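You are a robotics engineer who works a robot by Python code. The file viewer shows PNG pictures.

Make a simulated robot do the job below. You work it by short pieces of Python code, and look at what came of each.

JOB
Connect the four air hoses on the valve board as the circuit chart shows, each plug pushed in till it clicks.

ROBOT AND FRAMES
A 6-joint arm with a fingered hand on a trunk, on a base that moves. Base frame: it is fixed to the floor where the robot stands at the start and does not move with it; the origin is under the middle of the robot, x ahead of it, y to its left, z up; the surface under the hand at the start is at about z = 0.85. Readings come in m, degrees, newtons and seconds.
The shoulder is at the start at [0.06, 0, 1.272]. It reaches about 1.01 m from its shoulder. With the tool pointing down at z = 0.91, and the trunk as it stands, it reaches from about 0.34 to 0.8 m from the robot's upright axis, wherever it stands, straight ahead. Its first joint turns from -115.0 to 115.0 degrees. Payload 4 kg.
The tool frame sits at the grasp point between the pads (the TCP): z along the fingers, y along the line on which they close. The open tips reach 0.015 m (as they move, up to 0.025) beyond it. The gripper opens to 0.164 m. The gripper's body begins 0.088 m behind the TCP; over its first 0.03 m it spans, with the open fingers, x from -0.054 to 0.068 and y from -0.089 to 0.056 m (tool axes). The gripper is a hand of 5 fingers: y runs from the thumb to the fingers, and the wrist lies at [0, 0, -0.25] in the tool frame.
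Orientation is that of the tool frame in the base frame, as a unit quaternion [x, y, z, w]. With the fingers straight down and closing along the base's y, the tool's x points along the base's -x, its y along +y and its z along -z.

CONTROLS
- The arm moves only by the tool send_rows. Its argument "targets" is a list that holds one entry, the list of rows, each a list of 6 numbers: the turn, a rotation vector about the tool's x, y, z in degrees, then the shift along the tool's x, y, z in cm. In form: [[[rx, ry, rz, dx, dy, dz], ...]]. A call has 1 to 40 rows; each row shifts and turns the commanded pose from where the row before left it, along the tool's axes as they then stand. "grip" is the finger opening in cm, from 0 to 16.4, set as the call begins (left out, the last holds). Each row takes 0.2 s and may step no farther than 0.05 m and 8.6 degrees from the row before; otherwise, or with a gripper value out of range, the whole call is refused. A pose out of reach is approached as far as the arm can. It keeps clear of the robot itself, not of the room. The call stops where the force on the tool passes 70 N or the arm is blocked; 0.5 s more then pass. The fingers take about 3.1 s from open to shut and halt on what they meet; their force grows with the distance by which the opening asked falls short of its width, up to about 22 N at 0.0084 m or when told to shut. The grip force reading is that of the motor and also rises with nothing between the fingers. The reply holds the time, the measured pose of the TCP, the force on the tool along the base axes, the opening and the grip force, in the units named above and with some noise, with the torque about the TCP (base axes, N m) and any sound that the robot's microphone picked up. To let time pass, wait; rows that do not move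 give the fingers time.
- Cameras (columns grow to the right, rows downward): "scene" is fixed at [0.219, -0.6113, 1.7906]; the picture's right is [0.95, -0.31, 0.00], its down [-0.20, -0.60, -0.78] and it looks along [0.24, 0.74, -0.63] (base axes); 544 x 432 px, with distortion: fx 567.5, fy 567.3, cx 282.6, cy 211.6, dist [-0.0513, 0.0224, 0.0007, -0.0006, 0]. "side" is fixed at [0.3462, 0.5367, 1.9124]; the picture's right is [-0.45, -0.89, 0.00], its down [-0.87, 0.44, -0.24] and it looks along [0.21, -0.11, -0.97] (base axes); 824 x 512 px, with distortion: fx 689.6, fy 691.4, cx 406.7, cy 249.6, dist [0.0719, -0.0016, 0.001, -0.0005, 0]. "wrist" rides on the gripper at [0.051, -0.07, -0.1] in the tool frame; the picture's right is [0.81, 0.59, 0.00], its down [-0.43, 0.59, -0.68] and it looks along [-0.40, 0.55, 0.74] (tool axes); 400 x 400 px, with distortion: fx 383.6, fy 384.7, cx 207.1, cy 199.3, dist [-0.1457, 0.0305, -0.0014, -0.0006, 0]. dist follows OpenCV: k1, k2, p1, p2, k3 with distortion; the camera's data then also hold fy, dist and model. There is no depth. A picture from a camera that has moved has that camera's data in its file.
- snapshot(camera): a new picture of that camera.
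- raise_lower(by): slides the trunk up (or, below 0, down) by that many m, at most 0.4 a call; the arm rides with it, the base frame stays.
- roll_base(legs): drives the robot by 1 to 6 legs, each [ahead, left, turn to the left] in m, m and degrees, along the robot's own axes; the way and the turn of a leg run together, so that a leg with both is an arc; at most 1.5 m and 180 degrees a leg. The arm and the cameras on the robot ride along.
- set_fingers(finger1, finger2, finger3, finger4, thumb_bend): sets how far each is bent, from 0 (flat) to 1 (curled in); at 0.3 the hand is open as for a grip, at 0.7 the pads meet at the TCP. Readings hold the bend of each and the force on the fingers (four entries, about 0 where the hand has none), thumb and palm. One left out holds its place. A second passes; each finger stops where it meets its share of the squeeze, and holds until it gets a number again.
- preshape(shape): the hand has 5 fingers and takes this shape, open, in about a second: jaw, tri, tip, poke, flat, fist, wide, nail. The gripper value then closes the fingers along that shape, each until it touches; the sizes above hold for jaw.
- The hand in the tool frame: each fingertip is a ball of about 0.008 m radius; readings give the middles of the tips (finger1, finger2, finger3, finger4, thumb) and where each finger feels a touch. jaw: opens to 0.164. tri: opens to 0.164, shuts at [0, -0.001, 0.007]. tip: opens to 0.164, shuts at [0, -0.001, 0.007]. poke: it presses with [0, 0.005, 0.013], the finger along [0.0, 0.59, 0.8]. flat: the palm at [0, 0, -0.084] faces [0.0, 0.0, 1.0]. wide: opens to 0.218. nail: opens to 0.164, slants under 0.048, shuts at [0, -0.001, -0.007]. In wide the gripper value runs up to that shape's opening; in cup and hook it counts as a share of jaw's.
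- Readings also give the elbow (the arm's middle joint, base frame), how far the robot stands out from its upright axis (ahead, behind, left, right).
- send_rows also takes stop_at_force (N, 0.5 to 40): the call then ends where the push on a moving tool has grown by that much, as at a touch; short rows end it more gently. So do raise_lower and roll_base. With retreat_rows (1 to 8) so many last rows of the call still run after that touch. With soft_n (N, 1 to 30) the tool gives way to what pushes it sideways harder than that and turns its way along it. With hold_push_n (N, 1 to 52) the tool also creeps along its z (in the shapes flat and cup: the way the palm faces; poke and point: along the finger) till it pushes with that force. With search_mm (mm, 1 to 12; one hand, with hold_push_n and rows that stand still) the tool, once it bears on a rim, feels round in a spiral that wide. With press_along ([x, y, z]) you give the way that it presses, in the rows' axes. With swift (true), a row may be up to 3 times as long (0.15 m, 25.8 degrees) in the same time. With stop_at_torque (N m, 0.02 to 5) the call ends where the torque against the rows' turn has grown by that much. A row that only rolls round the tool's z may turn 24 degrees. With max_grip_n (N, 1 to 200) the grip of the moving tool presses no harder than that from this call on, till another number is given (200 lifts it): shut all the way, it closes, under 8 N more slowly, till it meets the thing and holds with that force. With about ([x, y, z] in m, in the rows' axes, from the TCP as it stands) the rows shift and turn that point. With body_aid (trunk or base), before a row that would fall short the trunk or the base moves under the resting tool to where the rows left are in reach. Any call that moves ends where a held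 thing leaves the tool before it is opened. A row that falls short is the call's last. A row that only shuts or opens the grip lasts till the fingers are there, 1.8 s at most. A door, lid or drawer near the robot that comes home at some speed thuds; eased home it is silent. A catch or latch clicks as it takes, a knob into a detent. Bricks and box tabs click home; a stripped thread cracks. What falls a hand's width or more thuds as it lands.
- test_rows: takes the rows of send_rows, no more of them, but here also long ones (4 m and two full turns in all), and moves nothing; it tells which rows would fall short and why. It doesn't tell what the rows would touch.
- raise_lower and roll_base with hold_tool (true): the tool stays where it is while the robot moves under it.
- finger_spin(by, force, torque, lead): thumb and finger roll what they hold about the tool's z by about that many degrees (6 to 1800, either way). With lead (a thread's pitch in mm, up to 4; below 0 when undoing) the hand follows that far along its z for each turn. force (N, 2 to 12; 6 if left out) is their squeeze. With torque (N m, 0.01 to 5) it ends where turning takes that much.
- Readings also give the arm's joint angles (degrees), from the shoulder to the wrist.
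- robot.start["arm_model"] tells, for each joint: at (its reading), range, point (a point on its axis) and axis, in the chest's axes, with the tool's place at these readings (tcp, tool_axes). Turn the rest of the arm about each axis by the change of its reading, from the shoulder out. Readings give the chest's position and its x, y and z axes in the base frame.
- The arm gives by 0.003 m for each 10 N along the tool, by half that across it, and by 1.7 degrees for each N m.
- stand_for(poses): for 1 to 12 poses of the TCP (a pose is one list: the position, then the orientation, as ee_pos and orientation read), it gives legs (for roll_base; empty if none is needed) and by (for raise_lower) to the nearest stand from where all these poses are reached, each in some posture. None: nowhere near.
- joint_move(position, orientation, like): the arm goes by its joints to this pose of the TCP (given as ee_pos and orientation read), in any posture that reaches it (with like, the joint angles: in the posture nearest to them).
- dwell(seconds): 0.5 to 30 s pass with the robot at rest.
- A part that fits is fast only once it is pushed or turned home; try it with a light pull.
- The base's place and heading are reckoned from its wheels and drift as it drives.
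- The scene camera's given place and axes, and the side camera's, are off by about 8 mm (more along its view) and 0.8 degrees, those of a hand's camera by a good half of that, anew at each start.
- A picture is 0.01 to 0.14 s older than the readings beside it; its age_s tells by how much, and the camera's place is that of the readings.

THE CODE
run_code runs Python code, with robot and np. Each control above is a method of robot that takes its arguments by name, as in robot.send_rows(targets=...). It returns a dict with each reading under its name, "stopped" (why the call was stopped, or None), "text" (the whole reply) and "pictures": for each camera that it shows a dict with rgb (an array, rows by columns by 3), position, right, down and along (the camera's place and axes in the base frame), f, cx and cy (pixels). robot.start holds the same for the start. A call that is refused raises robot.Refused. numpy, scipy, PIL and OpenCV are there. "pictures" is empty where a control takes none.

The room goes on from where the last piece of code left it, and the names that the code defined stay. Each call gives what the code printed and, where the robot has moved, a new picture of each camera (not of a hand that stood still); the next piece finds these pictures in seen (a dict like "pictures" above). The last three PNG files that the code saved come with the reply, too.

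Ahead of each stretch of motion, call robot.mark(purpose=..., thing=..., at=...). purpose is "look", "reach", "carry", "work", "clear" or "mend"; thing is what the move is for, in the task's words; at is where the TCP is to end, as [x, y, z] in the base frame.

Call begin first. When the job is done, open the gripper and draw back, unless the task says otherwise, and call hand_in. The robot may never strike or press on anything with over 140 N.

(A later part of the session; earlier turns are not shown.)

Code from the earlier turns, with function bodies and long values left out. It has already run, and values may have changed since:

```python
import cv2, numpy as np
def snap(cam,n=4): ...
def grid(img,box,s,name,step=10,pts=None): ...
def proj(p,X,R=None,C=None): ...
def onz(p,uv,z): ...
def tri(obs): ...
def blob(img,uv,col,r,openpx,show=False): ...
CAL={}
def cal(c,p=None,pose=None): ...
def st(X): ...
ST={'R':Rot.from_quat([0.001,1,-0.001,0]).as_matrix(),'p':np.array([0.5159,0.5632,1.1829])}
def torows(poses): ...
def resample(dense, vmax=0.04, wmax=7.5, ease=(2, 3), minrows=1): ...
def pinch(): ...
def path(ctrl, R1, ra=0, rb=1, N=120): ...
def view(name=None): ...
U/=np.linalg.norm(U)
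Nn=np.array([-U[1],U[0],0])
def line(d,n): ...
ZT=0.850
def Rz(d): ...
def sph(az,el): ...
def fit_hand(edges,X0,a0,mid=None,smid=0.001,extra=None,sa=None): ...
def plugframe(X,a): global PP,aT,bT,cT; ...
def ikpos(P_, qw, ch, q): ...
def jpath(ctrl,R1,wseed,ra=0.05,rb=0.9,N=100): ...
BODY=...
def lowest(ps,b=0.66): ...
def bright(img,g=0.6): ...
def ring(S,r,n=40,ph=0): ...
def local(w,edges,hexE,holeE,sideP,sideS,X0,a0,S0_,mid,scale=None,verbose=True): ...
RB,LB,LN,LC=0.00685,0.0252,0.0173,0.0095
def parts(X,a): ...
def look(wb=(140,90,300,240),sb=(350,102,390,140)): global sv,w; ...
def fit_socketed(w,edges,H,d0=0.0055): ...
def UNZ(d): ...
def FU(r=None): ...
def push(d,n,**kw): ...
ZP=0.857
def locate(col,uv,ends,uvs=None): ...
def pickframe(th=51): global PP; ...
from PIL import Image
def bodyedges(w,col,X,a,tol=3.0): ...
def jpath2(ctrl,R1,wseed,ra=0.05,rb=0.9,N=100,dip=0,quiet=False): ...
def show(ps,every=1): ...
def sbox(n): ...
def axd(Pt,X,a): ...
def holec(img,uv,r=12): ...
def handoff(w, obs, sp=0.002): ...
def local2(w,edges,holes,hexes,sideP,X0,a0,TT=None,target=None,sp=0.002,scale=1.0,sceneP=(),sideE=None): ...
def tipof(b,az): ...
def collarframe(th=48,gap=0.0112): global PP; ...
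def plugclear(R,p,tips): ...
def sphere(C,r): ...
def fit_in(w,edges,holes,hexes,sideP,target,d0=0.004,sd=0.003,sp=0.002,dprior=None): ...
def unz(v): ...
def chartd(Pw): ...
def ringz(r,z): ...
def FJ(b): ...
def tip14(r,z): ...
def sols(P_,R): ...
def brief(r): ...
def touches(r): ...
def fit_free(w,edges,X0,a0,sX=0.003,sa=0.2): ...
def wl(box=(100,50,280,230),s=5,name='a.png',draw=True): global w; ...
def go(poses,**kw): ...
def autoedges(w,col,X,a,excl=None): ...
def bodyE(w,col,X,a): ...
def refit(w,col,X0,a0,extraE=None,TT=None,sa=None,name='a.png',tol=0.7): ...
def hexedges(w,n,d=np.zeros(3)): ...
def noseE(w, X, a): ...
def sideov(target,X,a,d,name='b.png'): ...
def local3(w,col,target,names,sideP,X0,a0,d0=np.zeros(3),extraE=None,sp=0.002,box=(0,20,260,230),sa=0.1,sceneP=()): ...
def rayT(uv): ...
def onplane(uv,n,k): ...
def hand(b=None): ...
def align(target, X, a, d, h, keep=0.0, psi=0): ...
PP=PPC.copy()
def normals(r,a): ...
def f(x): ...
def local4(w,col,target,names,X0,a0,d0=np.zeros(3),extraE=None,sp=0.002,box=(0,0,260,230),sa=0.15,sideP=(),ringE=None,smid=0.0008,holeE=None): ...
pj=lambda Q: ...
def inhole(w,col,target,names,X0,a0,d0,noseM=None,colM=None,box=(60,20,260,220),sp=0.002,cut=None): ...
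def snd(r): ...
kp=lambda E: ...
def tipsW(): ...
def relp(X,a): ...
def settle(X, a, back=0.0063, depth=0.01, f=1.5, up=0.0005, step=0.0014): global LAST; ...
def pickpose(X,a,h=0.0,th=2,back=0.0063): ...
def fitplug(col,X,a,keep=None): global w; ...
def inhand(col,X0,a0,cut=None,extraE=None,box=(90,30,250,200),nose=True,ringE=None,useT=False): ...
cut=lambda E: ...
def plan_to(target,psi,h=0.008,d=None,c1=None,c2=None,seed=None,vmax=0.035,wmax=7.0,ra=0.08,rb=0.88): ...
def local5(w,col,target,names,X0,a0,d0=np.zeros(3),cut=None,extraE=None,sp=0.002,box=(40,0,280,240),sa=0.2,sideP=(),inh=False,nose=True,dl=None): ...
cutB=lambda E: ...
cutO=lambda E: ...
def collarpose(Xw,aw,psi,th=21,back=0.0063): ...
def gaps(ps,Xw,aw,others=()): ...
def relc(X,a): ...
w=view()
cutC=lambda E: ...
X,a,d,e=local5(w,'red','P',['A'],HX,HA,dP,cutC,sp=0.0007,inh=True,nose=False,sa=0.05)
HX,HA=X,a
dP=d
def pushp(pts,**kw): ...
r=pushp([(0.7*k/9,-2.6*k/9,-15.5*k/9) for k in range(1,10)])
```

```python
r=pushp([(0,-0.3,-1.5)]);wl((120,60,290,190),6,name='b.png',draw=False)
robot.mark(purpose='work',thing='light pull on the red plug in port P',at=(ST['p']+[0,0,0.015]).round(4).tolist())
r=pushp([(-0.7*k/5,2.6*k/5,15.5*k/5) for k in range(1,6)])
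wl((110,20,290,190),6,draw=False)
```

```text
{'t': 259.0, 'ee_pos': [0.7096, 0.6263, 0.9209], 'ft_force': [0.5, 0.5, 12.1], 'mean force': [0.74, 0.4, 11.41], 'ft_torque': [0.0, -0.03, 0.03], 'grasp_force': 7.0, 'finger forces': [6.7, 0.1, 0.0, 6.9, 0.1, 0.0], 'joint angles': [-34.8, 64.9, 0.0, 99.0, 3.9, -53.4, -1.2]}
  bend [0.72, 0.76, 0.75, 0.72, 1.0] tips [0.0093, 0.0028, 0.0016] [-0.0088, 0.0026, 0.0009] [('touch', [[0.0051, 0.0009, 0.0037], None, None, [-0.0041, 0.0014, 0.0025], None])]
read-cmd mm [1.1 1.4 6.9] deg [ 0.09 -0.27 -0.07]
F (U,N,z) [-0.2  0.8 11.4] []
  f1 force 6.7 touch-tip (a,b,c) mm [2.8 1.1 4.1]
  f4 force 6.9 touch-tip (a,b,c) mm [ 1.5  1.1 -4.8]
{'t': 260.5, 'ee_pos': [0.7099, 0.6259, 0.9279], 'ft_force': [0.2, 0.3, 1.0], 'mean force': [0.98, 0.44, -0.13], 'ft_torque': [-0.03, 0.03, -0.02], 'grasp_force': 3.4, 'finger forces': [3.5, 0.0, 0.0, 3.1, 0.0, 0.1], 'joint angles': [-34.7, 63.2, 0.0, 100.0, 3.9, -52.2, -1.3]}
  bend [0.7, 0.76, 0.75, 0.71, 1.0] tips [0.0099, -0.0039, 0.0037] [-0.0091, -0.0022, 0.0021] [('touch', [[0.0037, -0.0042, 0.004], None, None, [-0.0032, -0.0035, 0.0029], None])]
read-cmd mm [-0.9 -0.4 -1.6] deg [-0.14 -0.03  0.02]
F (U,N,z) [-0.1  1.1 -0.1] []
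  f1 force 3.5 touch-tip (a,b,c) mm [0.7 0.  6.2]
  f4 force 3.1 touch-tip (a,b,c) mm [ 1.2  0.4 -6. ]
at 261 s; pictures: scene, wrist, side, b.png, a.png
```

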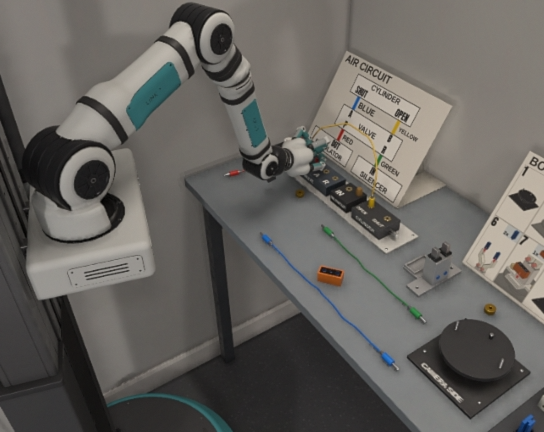

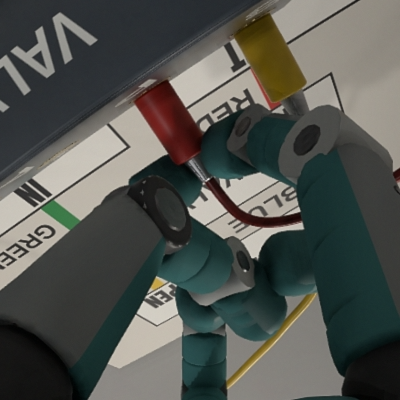

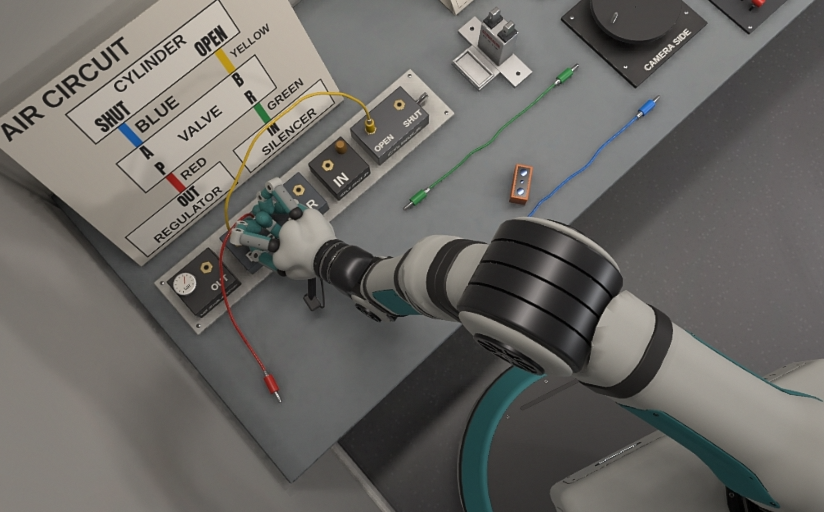

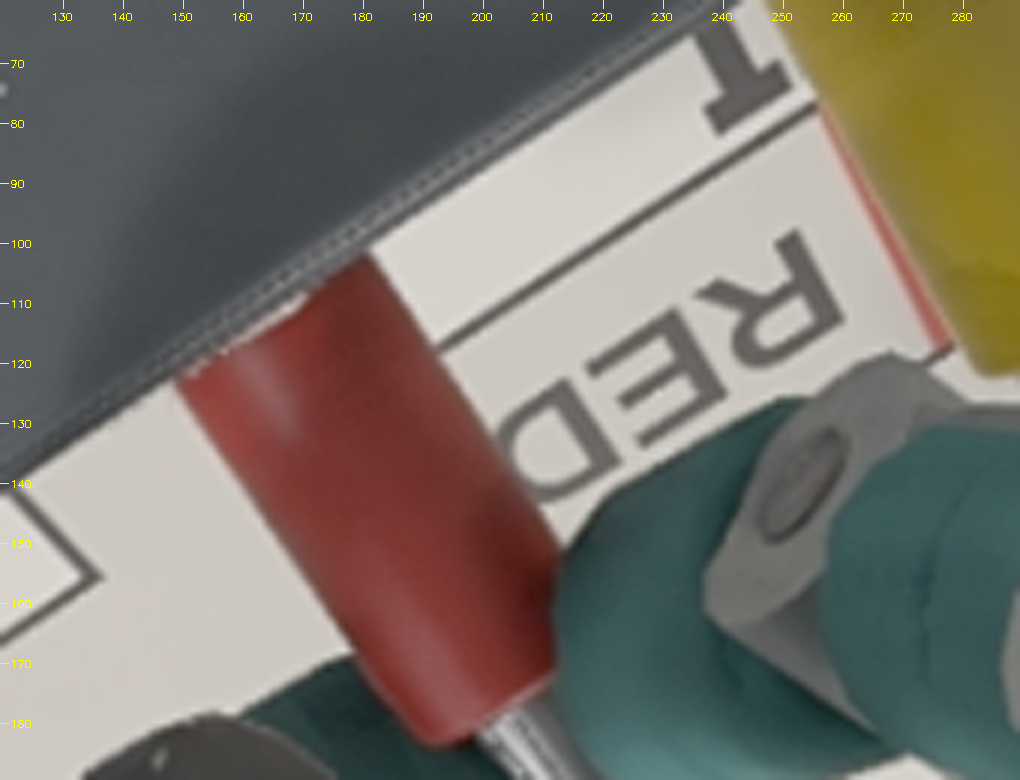

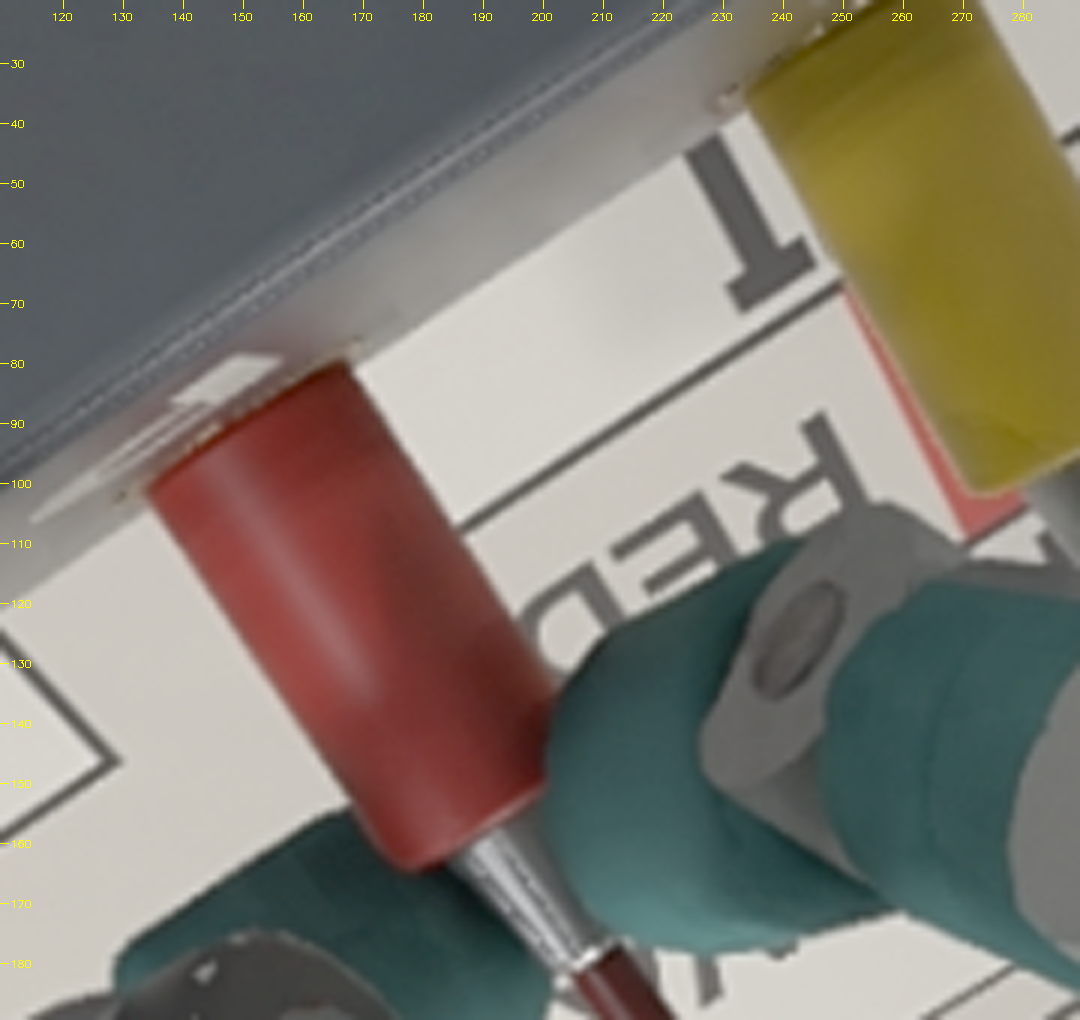

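```python
r=pushp([(0,0,1.5),(0,0,3)])
sv=snap('side');sc=snap('scene')
im=grid(bright(sv['rgb'],0.8),(245,355,305,415),14,None,5);Image.fromarray(im).save('a.png')
im=grid(bright(sc['rgb'],0.8),(210,155,260,195),16,None,5);Image.fromarray(im).save('b.png')
```

```text
{'t': 261.4, 'ee_pos': [0.7116, 0.6269, 0.9322], 'ft_force': [-0.2, 0.7, 0.6], 'mean force': [-0.2, 0.48, 0.31], 'ft_torque': [0.02, -0.01, 0.01], 'grasp_force': 2.7, 'finger forces': [2.6, 0.0, 0.0, 2.2, 0.0, 0.0], 'joint angles': [-34.7, 62.7, 0.0, 100.3, 3.9, -52.0, -1.3]}
  bend [0.7, 0.76, 0.75, 0.71, 1.0] tips [0.0098, -0.0045, 0.0041] [-0.0091, -0.0039, 0.0034] [('touch', [[0.0045, -0.005, 0.004], None, None, [-0.0024, -0.0045, 0.0034], None])]
read-cmd mm [ 0.8  0.6 -0.3] deg [-0.14 -0.03  0.02]
F (U,N,z) [-0.5 -0.1  0.3] []
  f1 force 2.6 touch-tip (a,b,c) mm [ 0.7 -0.4  5.3]
  f4 force 2.2 touch-tip (a,b,c) mm [ 0.2 -0.1 -6.7]
at 261 s; pictures: scene, wrist, side, a.png, b.png
```

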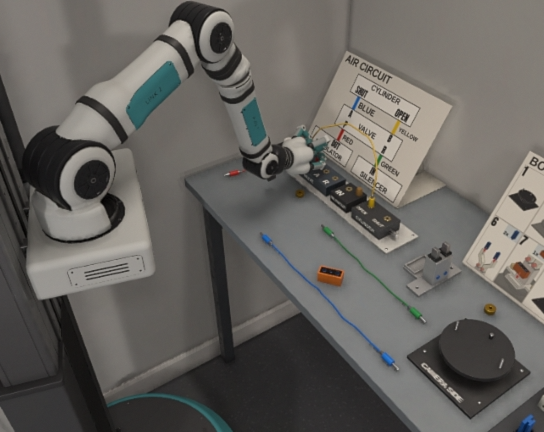

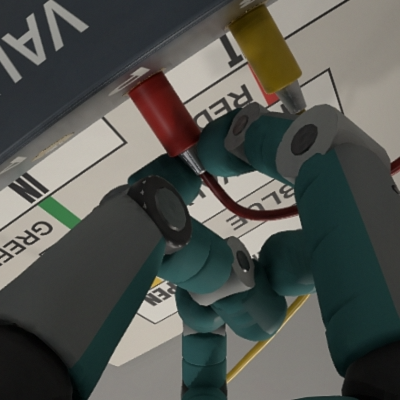

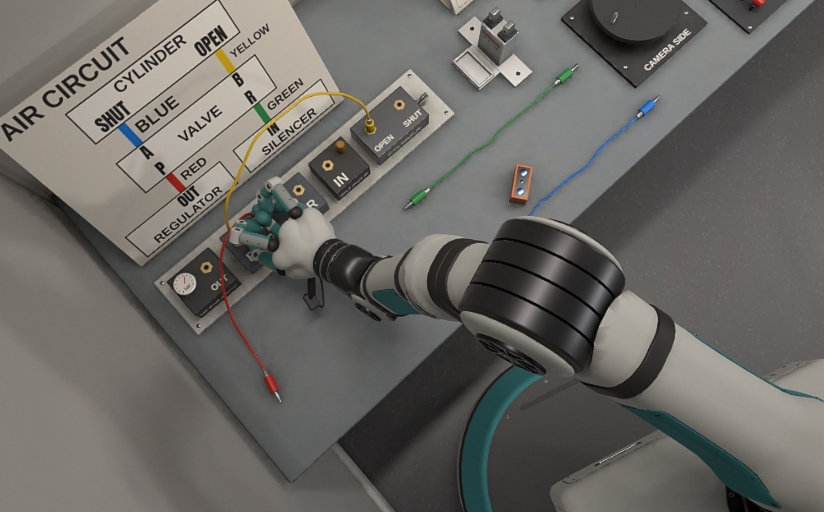

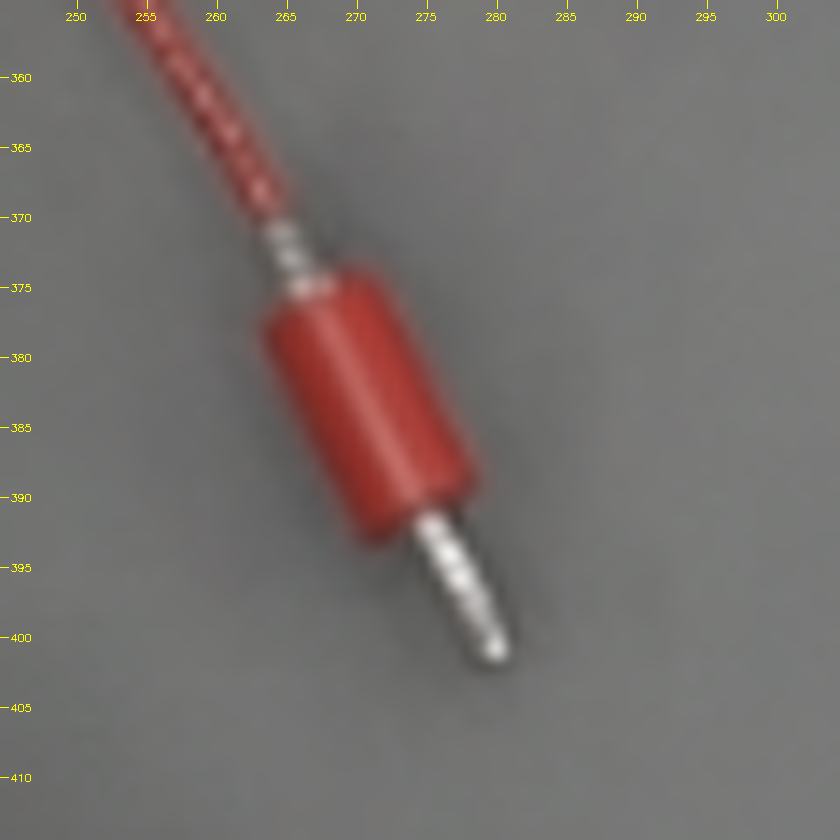

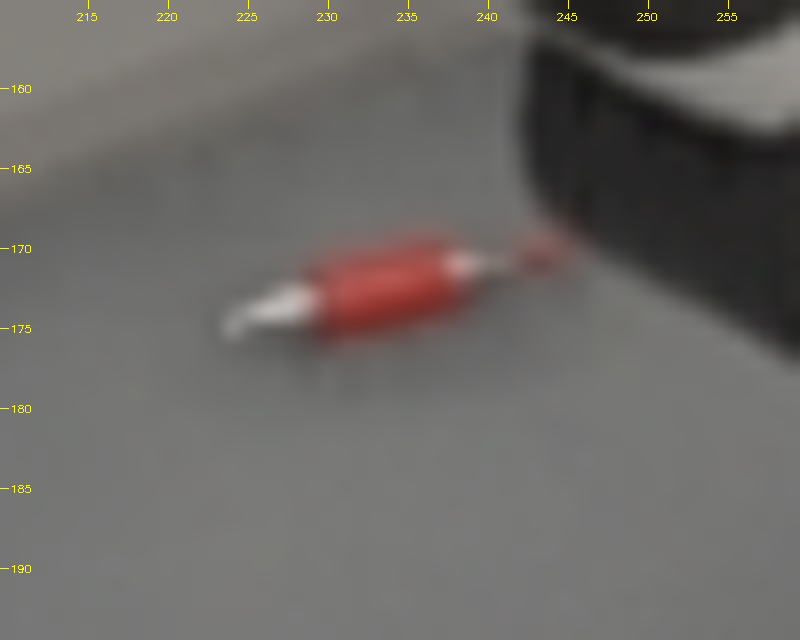

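```python
sdc=cal('side')
def locate(uv,col,uvdir,uvs=None):
    cen,ang,sz=blob(sv['rgb'],uv,col,16,4.5);X=onz(sdc,np.array([cen]),ZP)[0]
    dd=np.array([np.cos(np.radians(ang)),np.sin(np.radians(ang))]);dd*=np.sign(dd@uvdir);Q=onz(sdc,np.array([cen,cen+8*dd]),ZP);a=Q[1]-Q[0];a/=np.linalg.norm(a)
    print(cen.round(1),sz.round(1),'s,t',st(X)[0].round(4),'dir U,N',np.round([a@U,a@Nn],2))
    if uvs is not None: print('tri',tri([(sdc,cen),(cal('scene'),np.array(uvs))]))
    return X,a
XL,aL=locate((271,384),'red',np.array([1,2]),(233.8,172.6))
def plan_pick(X,a,c1,c2,h=0.022,seed=None,ra=0.15,rb=0.9,back=-0.004,th=22,dip=0,vmax=0.04):
    P1,R1=pickpose(X.copy(),a,h,th=th,back=back);so=sols(P1,R1);print(so)
    seed=seed or [q for q in so if q[4]>0][0][3:];p=pinch()
    dense=jpath2([p+c1,p+c2,P1+[0,0,0.10],P1],R1,seed,ra=ra,rb=rb,dip=dip);ps=resample(dense,vmax=vmax,wmax=7.5);show(ps)
    H=np.concatenate(list(hand(0.65).values())+[BODY,CAL['Cm'][None]])
    print('cam',[np.r_[st(p_+R_@CAL['Cm'])[0],(p_+R_@CAL['Cm'])[2]].round(2).tolist() for R_,p_ in ps[::3]]);print('min s',[round(float(st(p_+H@R_.T)[:,0].min()),3) for R_,p_ in ps[::3]])
    return ps
bk=-(Rz(15)@Nn)
ps=plan_pick(XL,aL,bk*0.07+[0,0,0.012],bk*0.13+[0,0,0.08])
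```

```text
[270.9 383.2] [ 9.8 18. ] s,t [-0.0414 -0.1917] dir U,N [-0.23 -0.97]
tri (array([0.4878, 0.7108, 0.8566]), [array([-0.0141, -0.0451]), array([-0.0237,  0.005 ])])
[[-45, 73, 56, 16, 69, 34]]
q0 [-35.  63. 100.   4. -52.  -1.] q1 [-45.  73.  56.  16.  69.  34.] turn 97.0 direct 94.0
0 [ 0.104 -0.008] 0.93 a [ 0. -0. -1.] z [-0.24  0.89 -0.38] 0.034 [-35.  61. 103.   4. -52.  -1.]
1 [ 0.109 -0.033] 0.939 a [ 0.01 -0.03 -1.  ] z [-0.24  0.88 -0.41] 0.047 [-35.  58. 108.   4. -52.  -1.]
2 [ 0.109 -0.055] 0.949 a [-0.   -0.15 -0.99] z [-0.23  0.83 -0.51] 0.072 [-36.  52. 113.   5. -44.   1.]
3 [ 0.106 -0.072] 0.956 a [-0.03 -0.27 -0.96] z [-0.22  0.77 -0.6 ] 0.096 [-36.  47. 114.   6. -34.   4.]
4 [ 0.1   -0.086] 0.962 a [-0.05 -0.39 -0.92] z [-0.21  0.69 -0.69] 0.102 [-37.  44. 115.   7. -25.   7.]
5 [ 0.092 -0.098] 0.966 a [-0.08 -0.5  -0.86] z [-0.2   0.61 -0.77] 0.106 [-38.  41. 114.   8. -15.  10.]
6 [ 0.083 -0.11 ] 0.969 a [-0.11 -0.6  -0.79] z [-0.2   0.52 -0.83] 0.108 [-38.  40. 111.   9.  -5.  13.]
7 [ 0.072 -0.121] 0.971 a [-0.14 -0.69 -0.71] z [-0.19  0.42 -0.89] 0.11 [-39.  40. 108.  10.   5.  15.]
8 [ 0.06  -0.131] 0.97 a [-0.17 -0.77 -0.62] z [-0.18  0.31 -0.93] 0.11 [-40.  40. 104.  10.  15.  19.]
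9 [ 0.046 -0.14 ] 0.968 a [-0.19 -0.83 -0.52] z [-0.18  0.19 -0.96] 0.108 [-40.  42.  99.  11.  25.  21.]
10 [ 0.032 -0.149] 0.965 a [-0.21 -0.89 -0.41] z [-0.17  0.07 -0.98] 0.105 [-41.  45.  93.  12.  34.  24.]
11 [ 0.016 -0.158] 0.958 a [-0.23 -0.93 -0.3 ] z [-0.15 -0.05 -0.99] 0.099 [-42.  50.  86.  13.  44.  27.]
12 [-0.    -0.167] 0.948 a [-0.24 -0.95 -0.19] z [-0.14 -0.17 -0.98] 0.09 [-43.  55.  78.  14.  54.  30.]
13 [-0.019 -0.175] 0.931 a [-0.24 -0.97 -0.07] z [-0.11 -0.29 -0.95] 0.074 [-44.  62.  68.  15.  63.  33.]
14 [-0.034 -0.181] 0.909 a [-0.24 -0.97 -0.01] z [-0.09 -0.36 -0.93] 0.052 [-45.  69.  59.  16.  69.  34.]
15 [-0.039 -0.183] 0.89 a [-0.23 -0.97 -0.  ] z [-0.09 -0.36 -0.93] 0.033 [-45.  72.  57.  16.  69.  34.]
16 [-0.039 -0.183] 0.88 a [-0.23 -0.97  0.  ] z [-0.09 -0.36 -0.93] 0.024 [-45.  73.  56.  16.  69.  34.]
cam [[0.09, -0.14, 0.91], [0.09, -0.2, 0.97], [0.05, -0.22, 1.04], [0.01, -0.22, 1.07], [-0.05, -0.2, 1.07], [-0.09, -0.19, 1.01]]
min s [0.068, 0.068, 0.036, -0.009, -0.065, -0.108]
at 261 s; pictures: none, as the robot has not moved
```

```python
print('table edge',st(onz(sdc,np.array([(290,481),(200,388),(100,283.)]),ZT)).round(3))
im=grid(bright(sv['rgb'],0.7),(230,400,430,512),5,None,10);Image.fromarray(im).save('a.png')
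im=grid(bright(sc['rgb'],0.7),(90,120,330,400),4,None,20);Image.fromarray(im).save('b.png')
print(BODY.round(3), CAL['Cm'])
im=grid(bright(sv['rgb'],0.7),(280,260,350,330),12,None,5)
R_,p_=ST['R'],ST['p'];uv=proj(sdc,p_+R_@CAL['Cm'])[0];print(uv);Image.fromarray(im).save('c.png')
```

```text
table edge [[-0.109 -0.316]
 [-0.124 -0.124]
 [-0.138  0.105]]
[[ 0.05   0.    -0.095]
 [ 0.042  0.027 -0.095]
 [ 0.021  0.045 -0.095]
 [-0.007  0.049 -0.095]
 [-0.033  0.038 -0.095]
 [-0.048  0.014 -0.095]
 [-0.048 -0.014 -0.095]
 [-0.033 -0.038 -0.095]
 [-0.007 -0.049 -0.095]
 [ 0.021 -0.046 -0.095]
 [ 0.042 -0.027 -0.095]
 [ 0.05  -0.    -0.095]
 [ 0.039 -0.082 -0.112]
 [ 0.039 -0.082 -0.088]
 [ 0.039 -0.058 -0.112]
 [ 0.039 -0.058 -0.088]
 [ 0.063 -0.082 -0.112]
 [ 0.063 -0.082 -0.088]
 [ 0.063 -0.058 -0.112]
 [ 0.063 -0.058 -0.088]] [ 0.0496 -0.0676 -0.1017]
[303.8256 289.8326]
at 261 s; pictures: a.png, b.png, c.png
```

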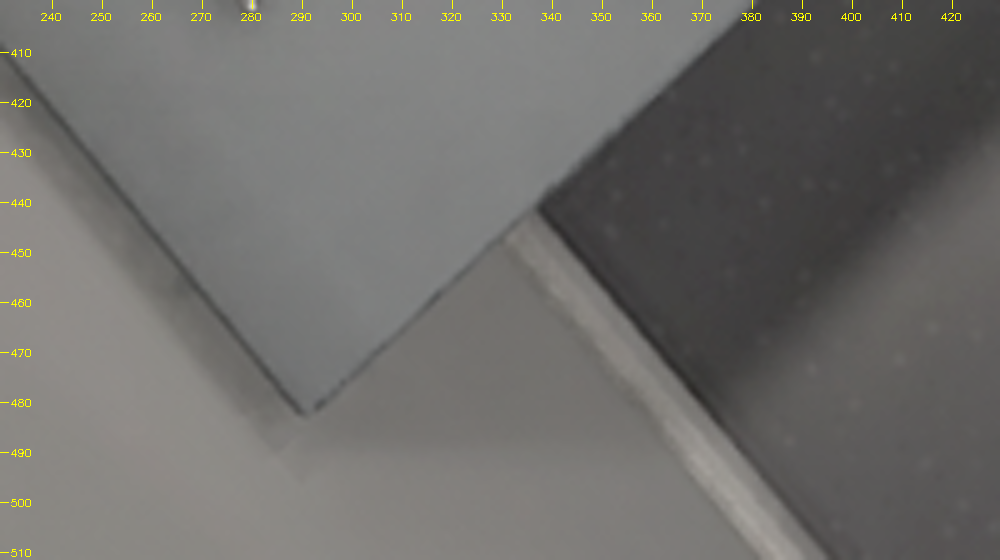

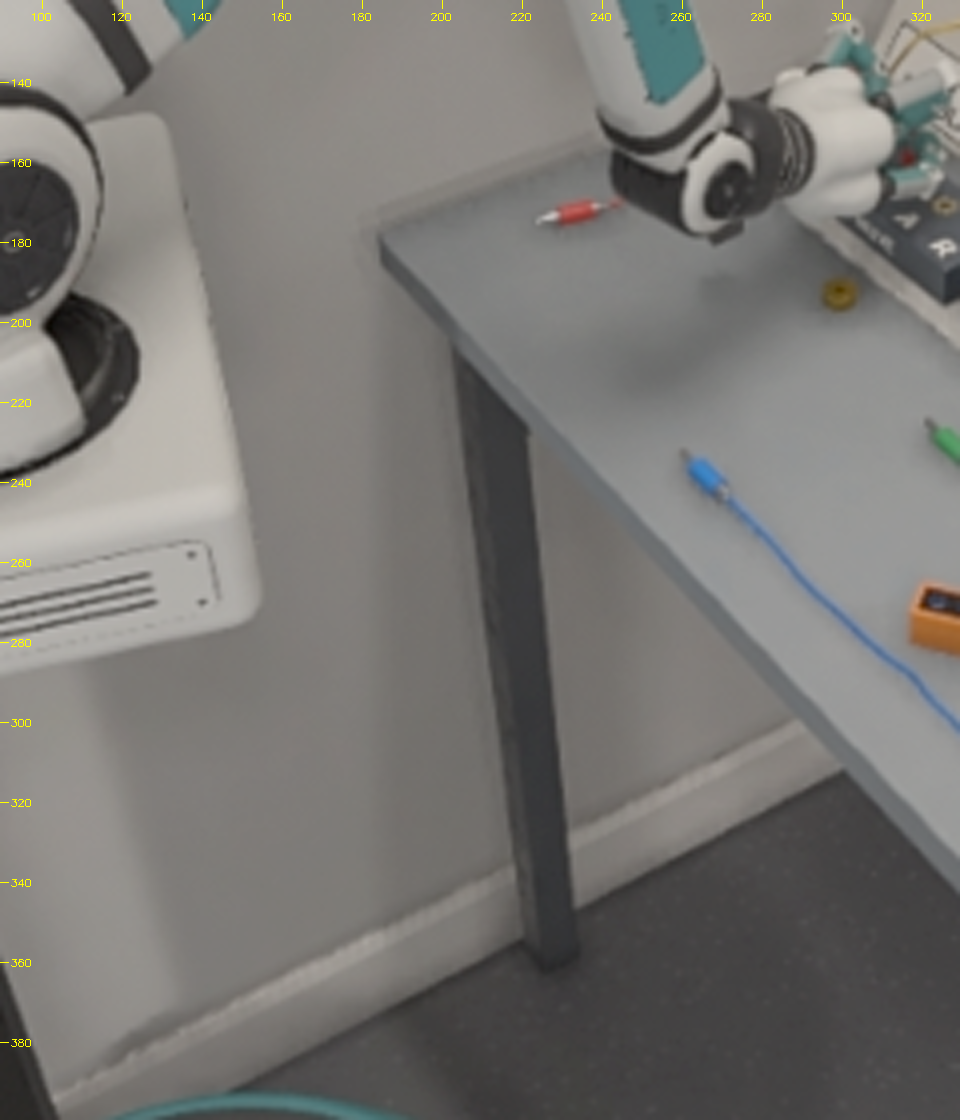

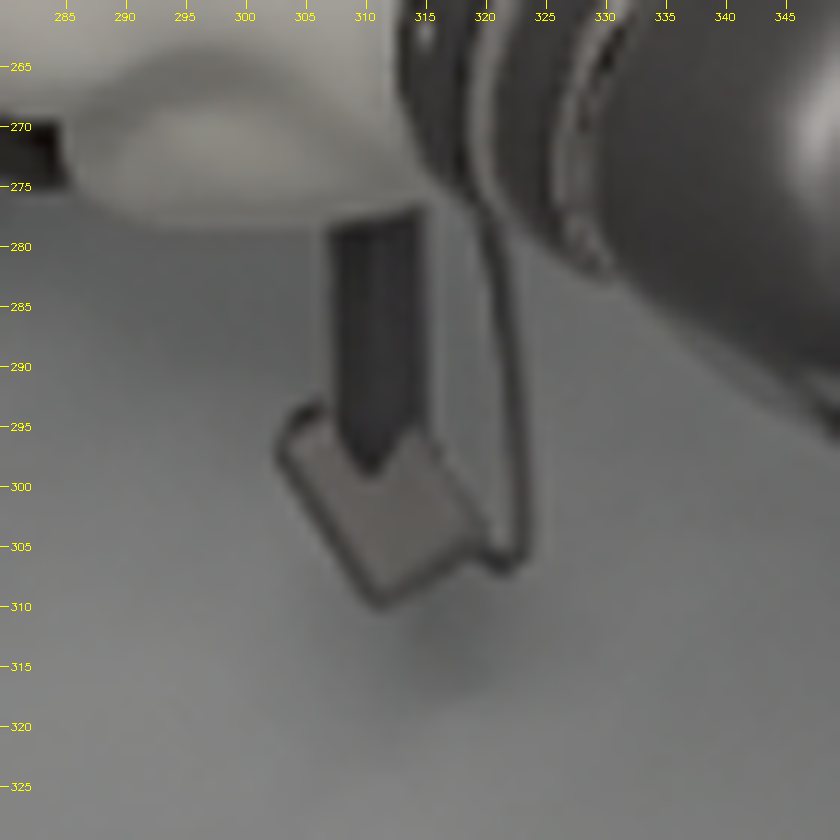

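```python
scc=cal('scene')
print('side foot',st(onz(sdc,np.array([(338,441),(397,512.)]),0)).round(3))
print('scene foot',st(onz(scc,np.array([(299,312.5),(236,345.5),(200,365.),(150,391)]),0)).round(3))
for h in(0.07,0.08,0.09,0.1): print(h,st(onz(sdc,np.array([(330,447.5),(381,512.)]),h)).round(3).tolist(),st(onz(scc,np.array([(288,299),(200,344.5),(140,374.)]),h)).round(3).tolist())
R_,p_=ps[-1];CAMB=np.array([CAL['Cm']-np.array([-0.4,0.55,0.74])*k+np.array([0.81,0.59,0])*i*0.009+np.array([-0.43,0.59,-0.68])*j*0.009 for k in(0.005,0.032) for i in(-1,1) for j in(-1,1)])
print(st(p_+CAMB@R_.T).round(3),proj(sdc,ST['p']+CAMB@ST['R'].T).round(0))
```

```text
side foot [[-0.106 -0.276]
 [-0.107 -0.51 ]]
scene foot [[-0.11   0.099]
 [-0.11  -0.202]
 [-0.108 -0.361]
 [-0.108 -0.565]]
0.07 [[-0.125, -0.278], [-0.13, -0.479]] [[-0.144, 0.068], [-0.141, -0.336], [-0.144, -0.576]]
0.08 [[-0.124, -0.278], [-0.128, -0.478]] [[-0.137, 0.063], [-0.133, -0.338], [-0.137, -0.578]]
0.09 [[-0.122, -0.279], [-0.127, -0.478]] [[-0.129, 0.057], [-0.126, -0.341], [-0.129, -0.579]]
0.1 [[-0.121, -0.279], [-0.126, -0.477]] [[-0.122, 0.052], [-0.118, -0.344], [-0.122, -0.581]]
[[-0.094 -0.204]
 [-0.083 -0.192]
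 [-0.106 -0.191]
 [-0.095 -0.179]
 [-0.106 -0.208]
 [-0.095 -0.195]
 [-0.118 -0.195]
 [-0.107 -0.182]] [[307. 292.]
 [313. 288.]
 [298. 297.]
 [304. 294.]
 [317. 307.]
 [323. 304.]
 [308. 313.]
 [314. 310.]]
at 261 s; pictures: none, as the robot has not moved
```

```python
aL6=Rz(6)@aL
ps=plan_pick(XL+0.004*U,aL6,bk*0.07+[0,0,0.012],bk*0.13+[0,0,0.08],th=27)
print([round(float(st(p_+CAMB@R_.T)[:,0].min()),3) for R_,p_ in ps[-6:]])
P2,R2=pickpose(XL.copy(),aL6,0.002,th=27,back=-0.004);print(st(P2-R2@PP+CAMB@R2.T)[:,0].min(),sols(P2,R2))
print(robot.test_rows(targets=[torows(ps)])['text'])
```

```text
[[-45, 79, 45, 16, 79, 29]]
q0 [-35.  63. 100.   4. -52.  -1.] q1 [-45.  79.  45.  16.  79.  29.] turn 100.0 direct 98.0
0 [ 0.104 -0.008] 0.93 a [-0.02  0.08 -1.  ] z [-0.24  0.9  -0.38] 0.034 [-35.  62. 103.   4. -52.  -1.]
1 [ 0.109 -0.032] 0.938 a [-0.01  0.05 -1.  ] z [-0.24  0.88 -0.4 ] 0.046 [-35.  58. 108.   4. -52.  -1.]
2 [ 0.11  -0.053] 0.948 a [-0.02 -0.06 -1.  ] z [-0.23  0.83 -0.5 ] 0.071 [-35.  52. 112.   5. -44.   1.]
3 [ 0.107 -0.069] 0.955 a [-0.03 -0.18 -0.98] z [-0.22  0.77 -0.6 ] 0.094 [-36.  48. 114.   5. -35.   3.]
4 [ 0.102 -0.082] 0.961 a [-0.05 -0.3  -0.95] z [-0.21  0.7  -0.69] 0.101 [-37.  44. 114.   6. -25.   5.]
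5 [ 0.095 -0.095] 0.965 a [-0.06 -0.41 -0.91] z [-0.2   0.61 -0.76] 0.105 [-37.  41. 113.   7. -15.   7.]
6 [ 0.087 -0.106] 0.968 a [-0.09 -0.52 -0.85] z [-0.19  0.52 -0.83] 0.108 [-38.  40. 111.   8.  -5.  10.]
7 [ 0.078 -0.116] 0.97 a [-0.1  -0.62 -0.78] z [-0.19  0.42 -0.89] 0.11 [-38.  40. 108.   9.   5.  12.]
8 [ 0.068 -0.125] 0.971 a [-0.12 -0.7  -0.7 ] z [-0.18  0.31 -0.93] 0.11 [-39.  41. 104.  10.  15.  15.]
9 [ 0.056 -0.134] 0.97 a [-0.14 -0.78 -0.61] z [-0.17  0.2  -0.96] 0.11 [-39.  42.  99.  11.  25.  17.]
10 [ 0.044 -0.143] 0.967 a [-0.15 -0.85 -0.51] z [-0.16  0.08 -0.98] 0.108 [-40.  45.  93.  12.  34.  19.]
11 [ 0.031 -0.151] 0.963 a [-0.16 -0.9  -0.4 ] z [-0.15 -0.04 -0.99] 0.104 [-40.  49.  86.  12.  44.  21.]
12 [ 0.016 -0.159] 0.957 a [-0.16 -0.94 -0.29] z [-0.13 -0.16 -0.98] 0.099 [-41.  54.  79.  13.  53.  24.]
13 [ 0.    -0.167] 0.947 a [-0.16 -0.97 -0.18] z [-0.11 -0.27 -0.96] 0.09 [-42.  60.  70.  14.  63.  26.]
14 [-0.017 -0.176] 0.931 a [-0.15 -0.99 -0.06] z [-0.08 -0.39 -0.92] 0.074 [-43.  68.  58.  15.  73.  28.]
15 [-0.031 -0.181] 0.908 a [-0.14 -0.99 -0.  ] z [-0.06 -0.45 -0.89] 0.052 [-44.  75.  49.  16.  79.  29.]
16 [-0.036 -0.183] 0.89 a [-0.13 -0.99 -0.  ] z [-0.06 -0.45 -0.89] 0.033 [-45.  78.  46.  16.  79.  29.]
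17 [-0.036 -0.183] 0.88 a [-0.13 -0.99 -0.  ] z [-0.06 -0.45 -0.89] 0.024 [-45.  79.  45.  16.  79.  29.]
cam [[0.09, -0.14, 0.91], [0.09, -0.2, 0.97], [0.06, -0.22, 1.03], [0.02, -0.22, 1.07], [-0.03, -0.2, 1.08], [-0.08, -0.18, 1.03]]
min s [0.068, 0.069, 0.044, 0.005, -0.042, -0.097]
[-0.049, -0.068, -0.09, -0.106, -0.111, -0.111]
-0.1153 []
every row is in reach
fingertips at the last pose, as now bent (base frame): [[0.495, 0.718, 0.884], [0.534, 0.731, 0.904], [0.538, 0.699, 0.903], [0.499, 0.7, 0.885], [0.544, 0.716, 0.907]]
at 261 s; pictures: scene, wrist, side
```

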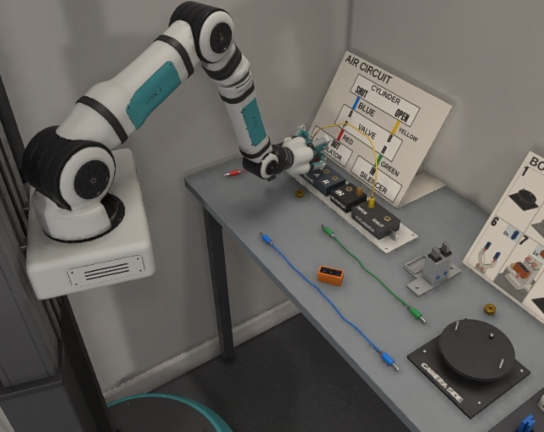

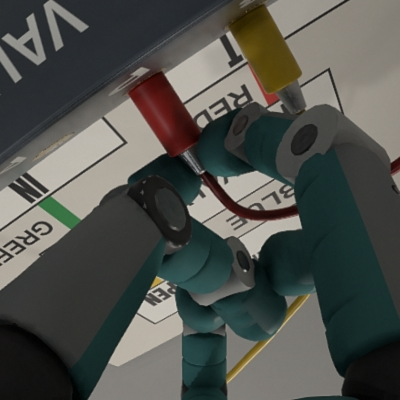

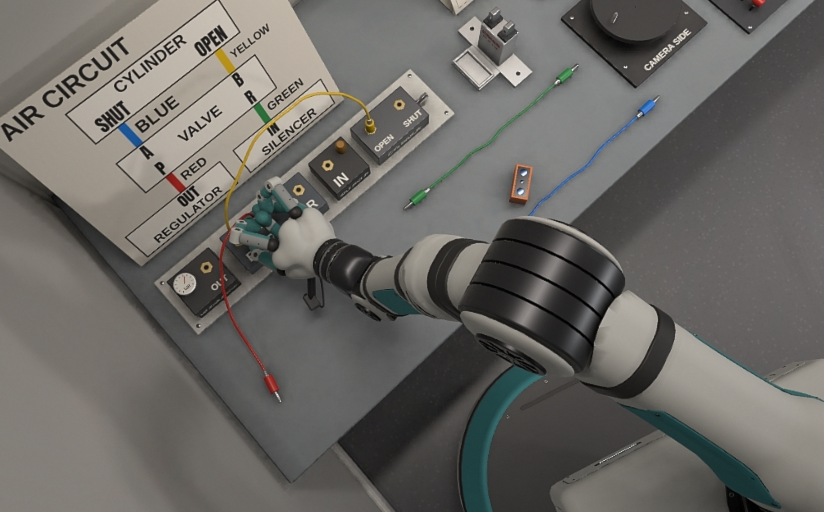

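```python
aL8=Rz(8)@aL
ps=plan_pick(XL+0.004*U,aL8,bk*0.07+[0,0,0.012],bk*0.13+[0,0,0.08],th=23)
robot.mark(purpose='clear',thing='red hose plug in port P',at=ps[2][1].round(4).tolist())
r=robot.set_fingers(finger1=0.645,finger4=0.645);LAST=r;brief(r);print(FU(r))
assert max(r['finger forces'])<1.0 and r['fingertips'][0][0]>0.014 and r['fingertips'][3][0]<-0.014
robot.mark(purpose='reach',thing='red hose plug (free end)',at=ps[-1][1].round(4).tolist())
r=go(ps,max_grip_n=9);print(FU(r))
sv=snap('side');w=view()
Image.fromarray(bright(w['rgb'])).resize((800,800),Image.BICUBIC).save('b.png')
```

```text
[[-46, 75, 51, 13, 73, 28]]
q0 [-35.  63. 100.   4. -52.  -1.] q1 [-46.  75.  51.  13.  73.  29.] turn 96.0 direct 94.0
0 [ 0.104 -0.008] 0.93 a [-0.    0.02 -1.  ] z [-0.24  0.89 -0.38] 0.034 [-35.  62. 103.   4. -52.  -1.]
1 [ 0.109 -0.033] 0.939 a [ 0.01 -0.01 -1.  ] z [-0.24  0.88 -0.4 ] 0.047 [-35.  58. 108.   4. -52.  -1.]
2 [ 0.109 -0.055] 0.949 a [ 0.   -0.13 -0.99] z [-0.23  0.83 -0.51] 0.072 [-36.  52. 112.   5. -44.   1.]
3 [ 0.106 -0.071] 0.956 a [-0.01 -0.26 -0.97] z [-0.22  0.76 -0.61] 0.096 [-36.  47. 114.   5. -34.   3.]
4 [ 0.101 -0.085] 0.962 a [-0.03 -0.38 -0.93] z [-0.21  0.69 -0.7 ] 0.102 [-37.  43. 114.   6. -24.   5.]
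5 [ 0.093 -0.098] 0.966 a [-0.05 -0.49 -0.87] z [-0.2   0.6  -0.77] 0.106 [-38.  41. 113.   7. -13.   8.]
6 [ 0.084 -0.11 ] 0.969 a [-0.07 -0.59 -0.8 ] z [-0.19  0.5  -0.84] 0.109 [-38.  40. 111.   8.  -3.  10.]
7 [ 0.073 -0.12 ] 0.971 a [-0.08 -0.69 -0.72] z [-0.19  0.4  -0.9 ] 0.11 [-39.  40. 107.   8.   7.  13.]
8 [ 0.061 -0.131] 0.97 a [-0.1  -0.77 -0.63] z [-0.17  0.28 -0.94] 0.11 [-40.  41. 103.   9.  18.  15.]
9 [ 0.048 -0.14 ] 0.968 a [-0.11 -0.84 -0.53] z [-0.16  0.17 -0.97] 0.109 [-40.  43.  97.  10.  28.  18.]
10 [ 0.034 -0.149] 0.965 a [-0.12 -0.9  -0.42] z [-0.15  0.04 -0.99] 0.105 [-41.  46.  91.  11.  38.  20.]
11 [ 0.019 -0.158] 0.958 a [-0.12 -0.94 -0.31] z [-0.12 -0.08 -0.99] 0.1 [-42.  51.  83.  11.  47.  22.]
12 [ 0.002 -0.166] 0.948 a [-0.12 -0.97 -0.19] z [-0.1  -0.2  -0.97] 0.091 [-43.  57.  75.  12.  57.  25.]
13 [-0.017 -0.175] 0.931 a [-0.11 -0.99 -0.07] z [-0.07 -0.32 -0.95] 0.075 [-44.  64.  64.  13.  68.  27.]
14 [-0.031 -0.181] 0.909 a [-0.1  -0.99 -0.01] z [-0.04 -0.38 -0.92] 0.052 [-45.  71.  55.  13.  73.  29.]
15 [-0.036 -0.183] 0.89 a [-0.09 -1.   -0.  ] z [-0.04 -0.39 -0.92] 0.033 [-46.  74.  52.  13.  73.  29.]
16 [-0.037 -0.183] 0.88 a [-0.09 -1.    0.  ] z [-0.04 -0.39 -0.92] 0.024 [-46.  75.  51.  13.  73.  29.]
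cam [[0.09, -0.14, 0.91], [0.09, -0.2, 0.97], [0.06, -0.23, 1.04], [0.01, -0.22, 1.07], [-0.04, -0.2, 1.07], [-0.09, -0.2, 1.02]]
min s [0.068, 0.068, 0.041, -0.003, -0.058, -0.102]
{'t': 262.7, 'ee_pos': [0.7117, 0.6268, 0.9327], 'ft_force': [-1.0, -0.1, 0.0], 'mean force': [0.05, 0.19, 0.01], 'ft_torque': [0.02, 0.0, 0.02], 'grasp_force': 0.1, 'finger forces': [0.0, 0.0, 0.0, 0.0, 0.0, 0.0], 'joint angles': [-34.7, 62.7, 0.0, 100.3, 3.9, -52.0, -1.3]}
  bend [0.64, 0.76, 0.75, 0.64, 1.0] tips [0.0195, -0.0069, 0.0055] [-0.0197, -0.0066, 0.0062] []
[-0.2  0.1  0. ]
{'t': 266.6, 'ee_pos': [0.5024, 0.71, 0.887], 'ft_force': [0.7, 0.6, 0.2], 'ft_torque': [-0.04, 0.0, 0.03], 'grasp_force': 0.0, 'finger forces': [0.1, 0.0, 0.0, 0.0, 0.1, 0.1], 'joint angles': [-45.8, 74.4, 0.0, 52.2, 13.4, 73.0, 28.5]}
  bend [0.64, 0.76, 0.75, 0.64, 1.0] tips [0.0185, -0.0075, 0.0064] [-0.0197, -0.0066, 0.0062] []
read-cmd mm [-0.2  0.4  1.7] deg [-0.16  0.02 -0.04]
[-0.4  0.8  0.2]
at 267 s; pictures: scene, wrist, side, b.png
```

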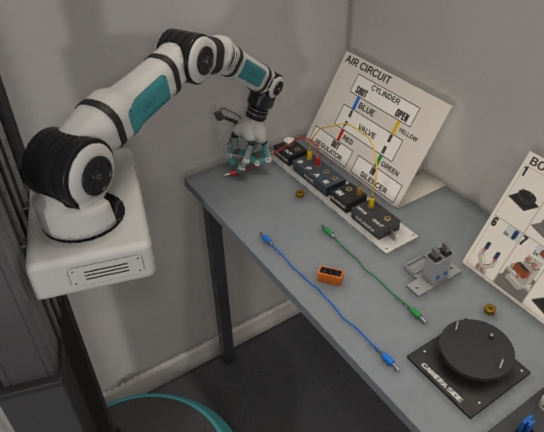

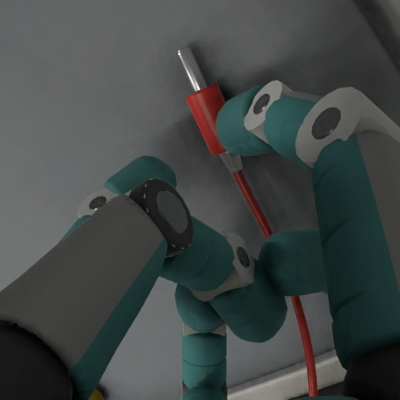

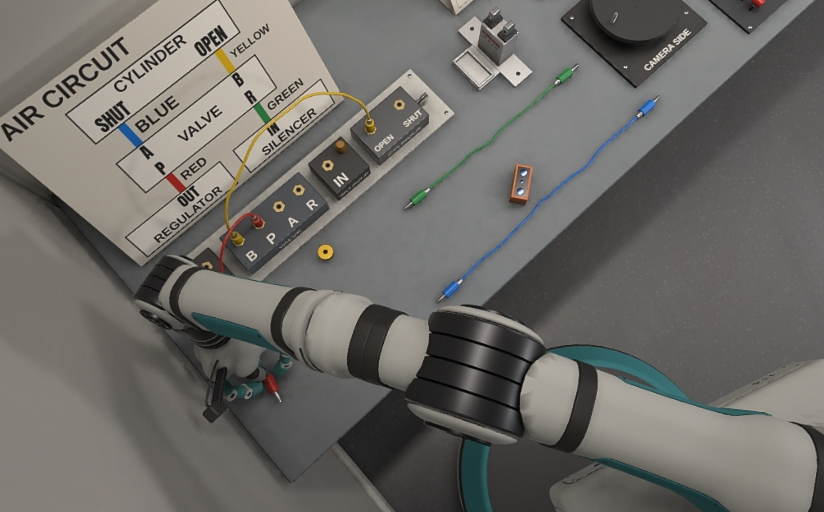

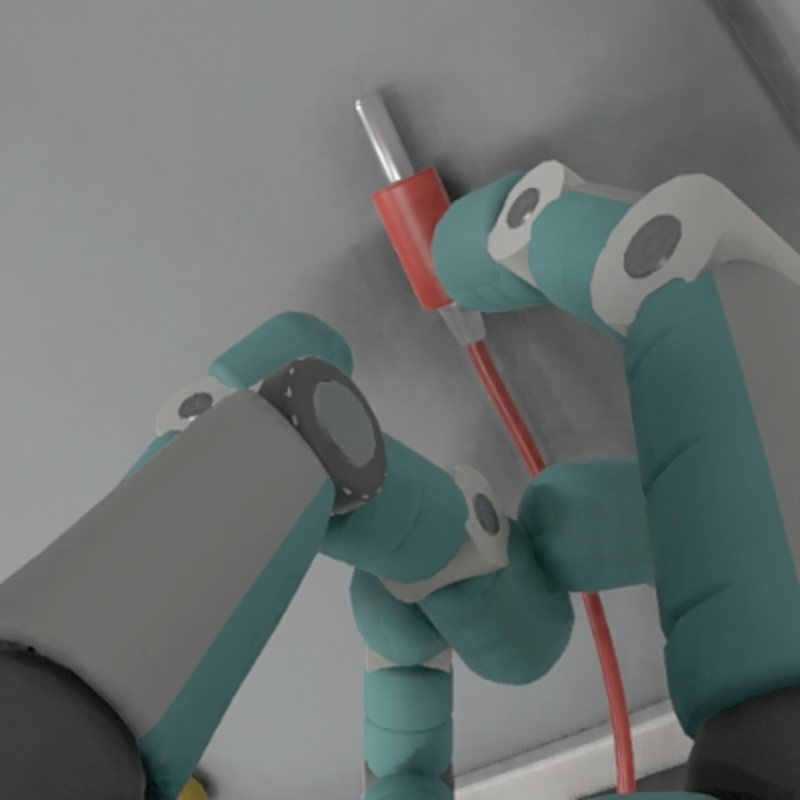

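```python
kp=lambda E:~((E[:,0]>214)&(E[:,1]>101))
X1,a1=fitplug('red',XL,aL,keep=kp);print(unz(X1-XL))
P1,R1=pickpose(X1.copy(),Rz(7)@a1,0.005,th=23,back=-0.004);P1[:2]=(X1-a1*(LB/2-0.004))[:2];P1[2]+=X1[2]-ZP-0.0015
ps=resample(path([P1+[0,0,0.008],P1],R1),vmax=0.008,wmax=4,ease=(1,1));print(len(ps),st(ps[-1][1]+CAMB@R1.T)[:,0].min())
```

```text
fit [0.4874 0.7122 0.857 ] head -176.6 res 0.22 108
fit [0.4875 0.7113 0.8542] head -177.1 res 0.15 108
fit [0.4874 0.7121 0.8567] head -176.7 res 0.21 108
f1 behind ledge -9.4 side -13.6 z 32.3
f4 behind ledge -3.3 side 24.1 z 32.1
PP behind ledge -3.0 side 4.2 z 30.0
plug z 0.8567
[-1.4  0.2 -0.3]
4 -0.1168
at 267 s; pictures: a.png
```

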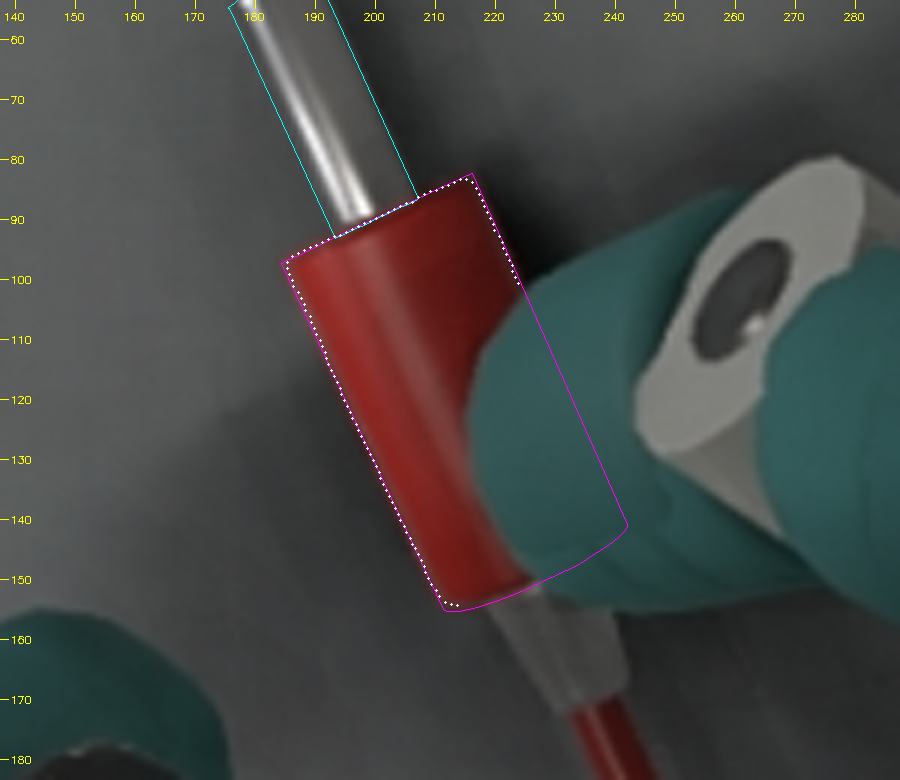

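```python
P1=P1+0.001*U
ps=resample(path([P1+[0,0,0.008],P1],R1),vmax=0.008,wmax=4,ease=(1,1))
robot.mark(purpose='reach',thing='red hose plug (free end)',at=ps[-1][1].round(4).tolist())
r=go(ps);print(FU(r))
X2,a2=fitplug('red',X1,a1,keep=lambda E:~((E[:,0]>215)&(E[:,1]>125)))
print('tips above table',((tipsW()[:,2]-X2[2]+ZP-ZT)*1e3).round(1),'read z',LAST['ee_pos'][2])
```

```text
{'t': 267.9, 'ee_pos': [0.5013, 0.7121, 0.8665], 'ft_force': [0.3, -1.3, 0.2], 'ft_torque': [0.0, 0.0, -0.02], 'grasp_force': 0.1, 'finger forces': [0.0, 0.0, 0.0, 0.0, 0.1, 0.0], 'joint angles': [-46.0, 77.4, 0.0, 49.5, 13.6, 72.7, 29.0]}
  bend [0.64, 0.76, 0.75, 0.64, 1.0] tips [0.0185, -0.0075, 0.0064] [-0.0197, -0.0066, 0.0062] []
read-cmd mm [-0.4 -0.6  0. ] deg [-0.16  0.08  0.3 ]
[ 1.3 -0.1  0.2]
fit [0.4879 0.7119 0.857 ] head -177.3 res 0.34 160
fit [0.488  0.7113 0.8553] head -177.8 res 0.21 160
fit [0.4878 0.7123 0.8578] head -177.0 res 0.47 160
f1 behind ledge -10.4 side -16.8 z 13.5
f4 behind ledge -4.6 side 20.9 z 13.3
PP behind ledge -4.1 side 1.0 z 11.2
plug z 0.8578
tips above table [12.7 12.5] read z 0.8665
at 268 s; pictures: scene, wrist, side, a.png
```

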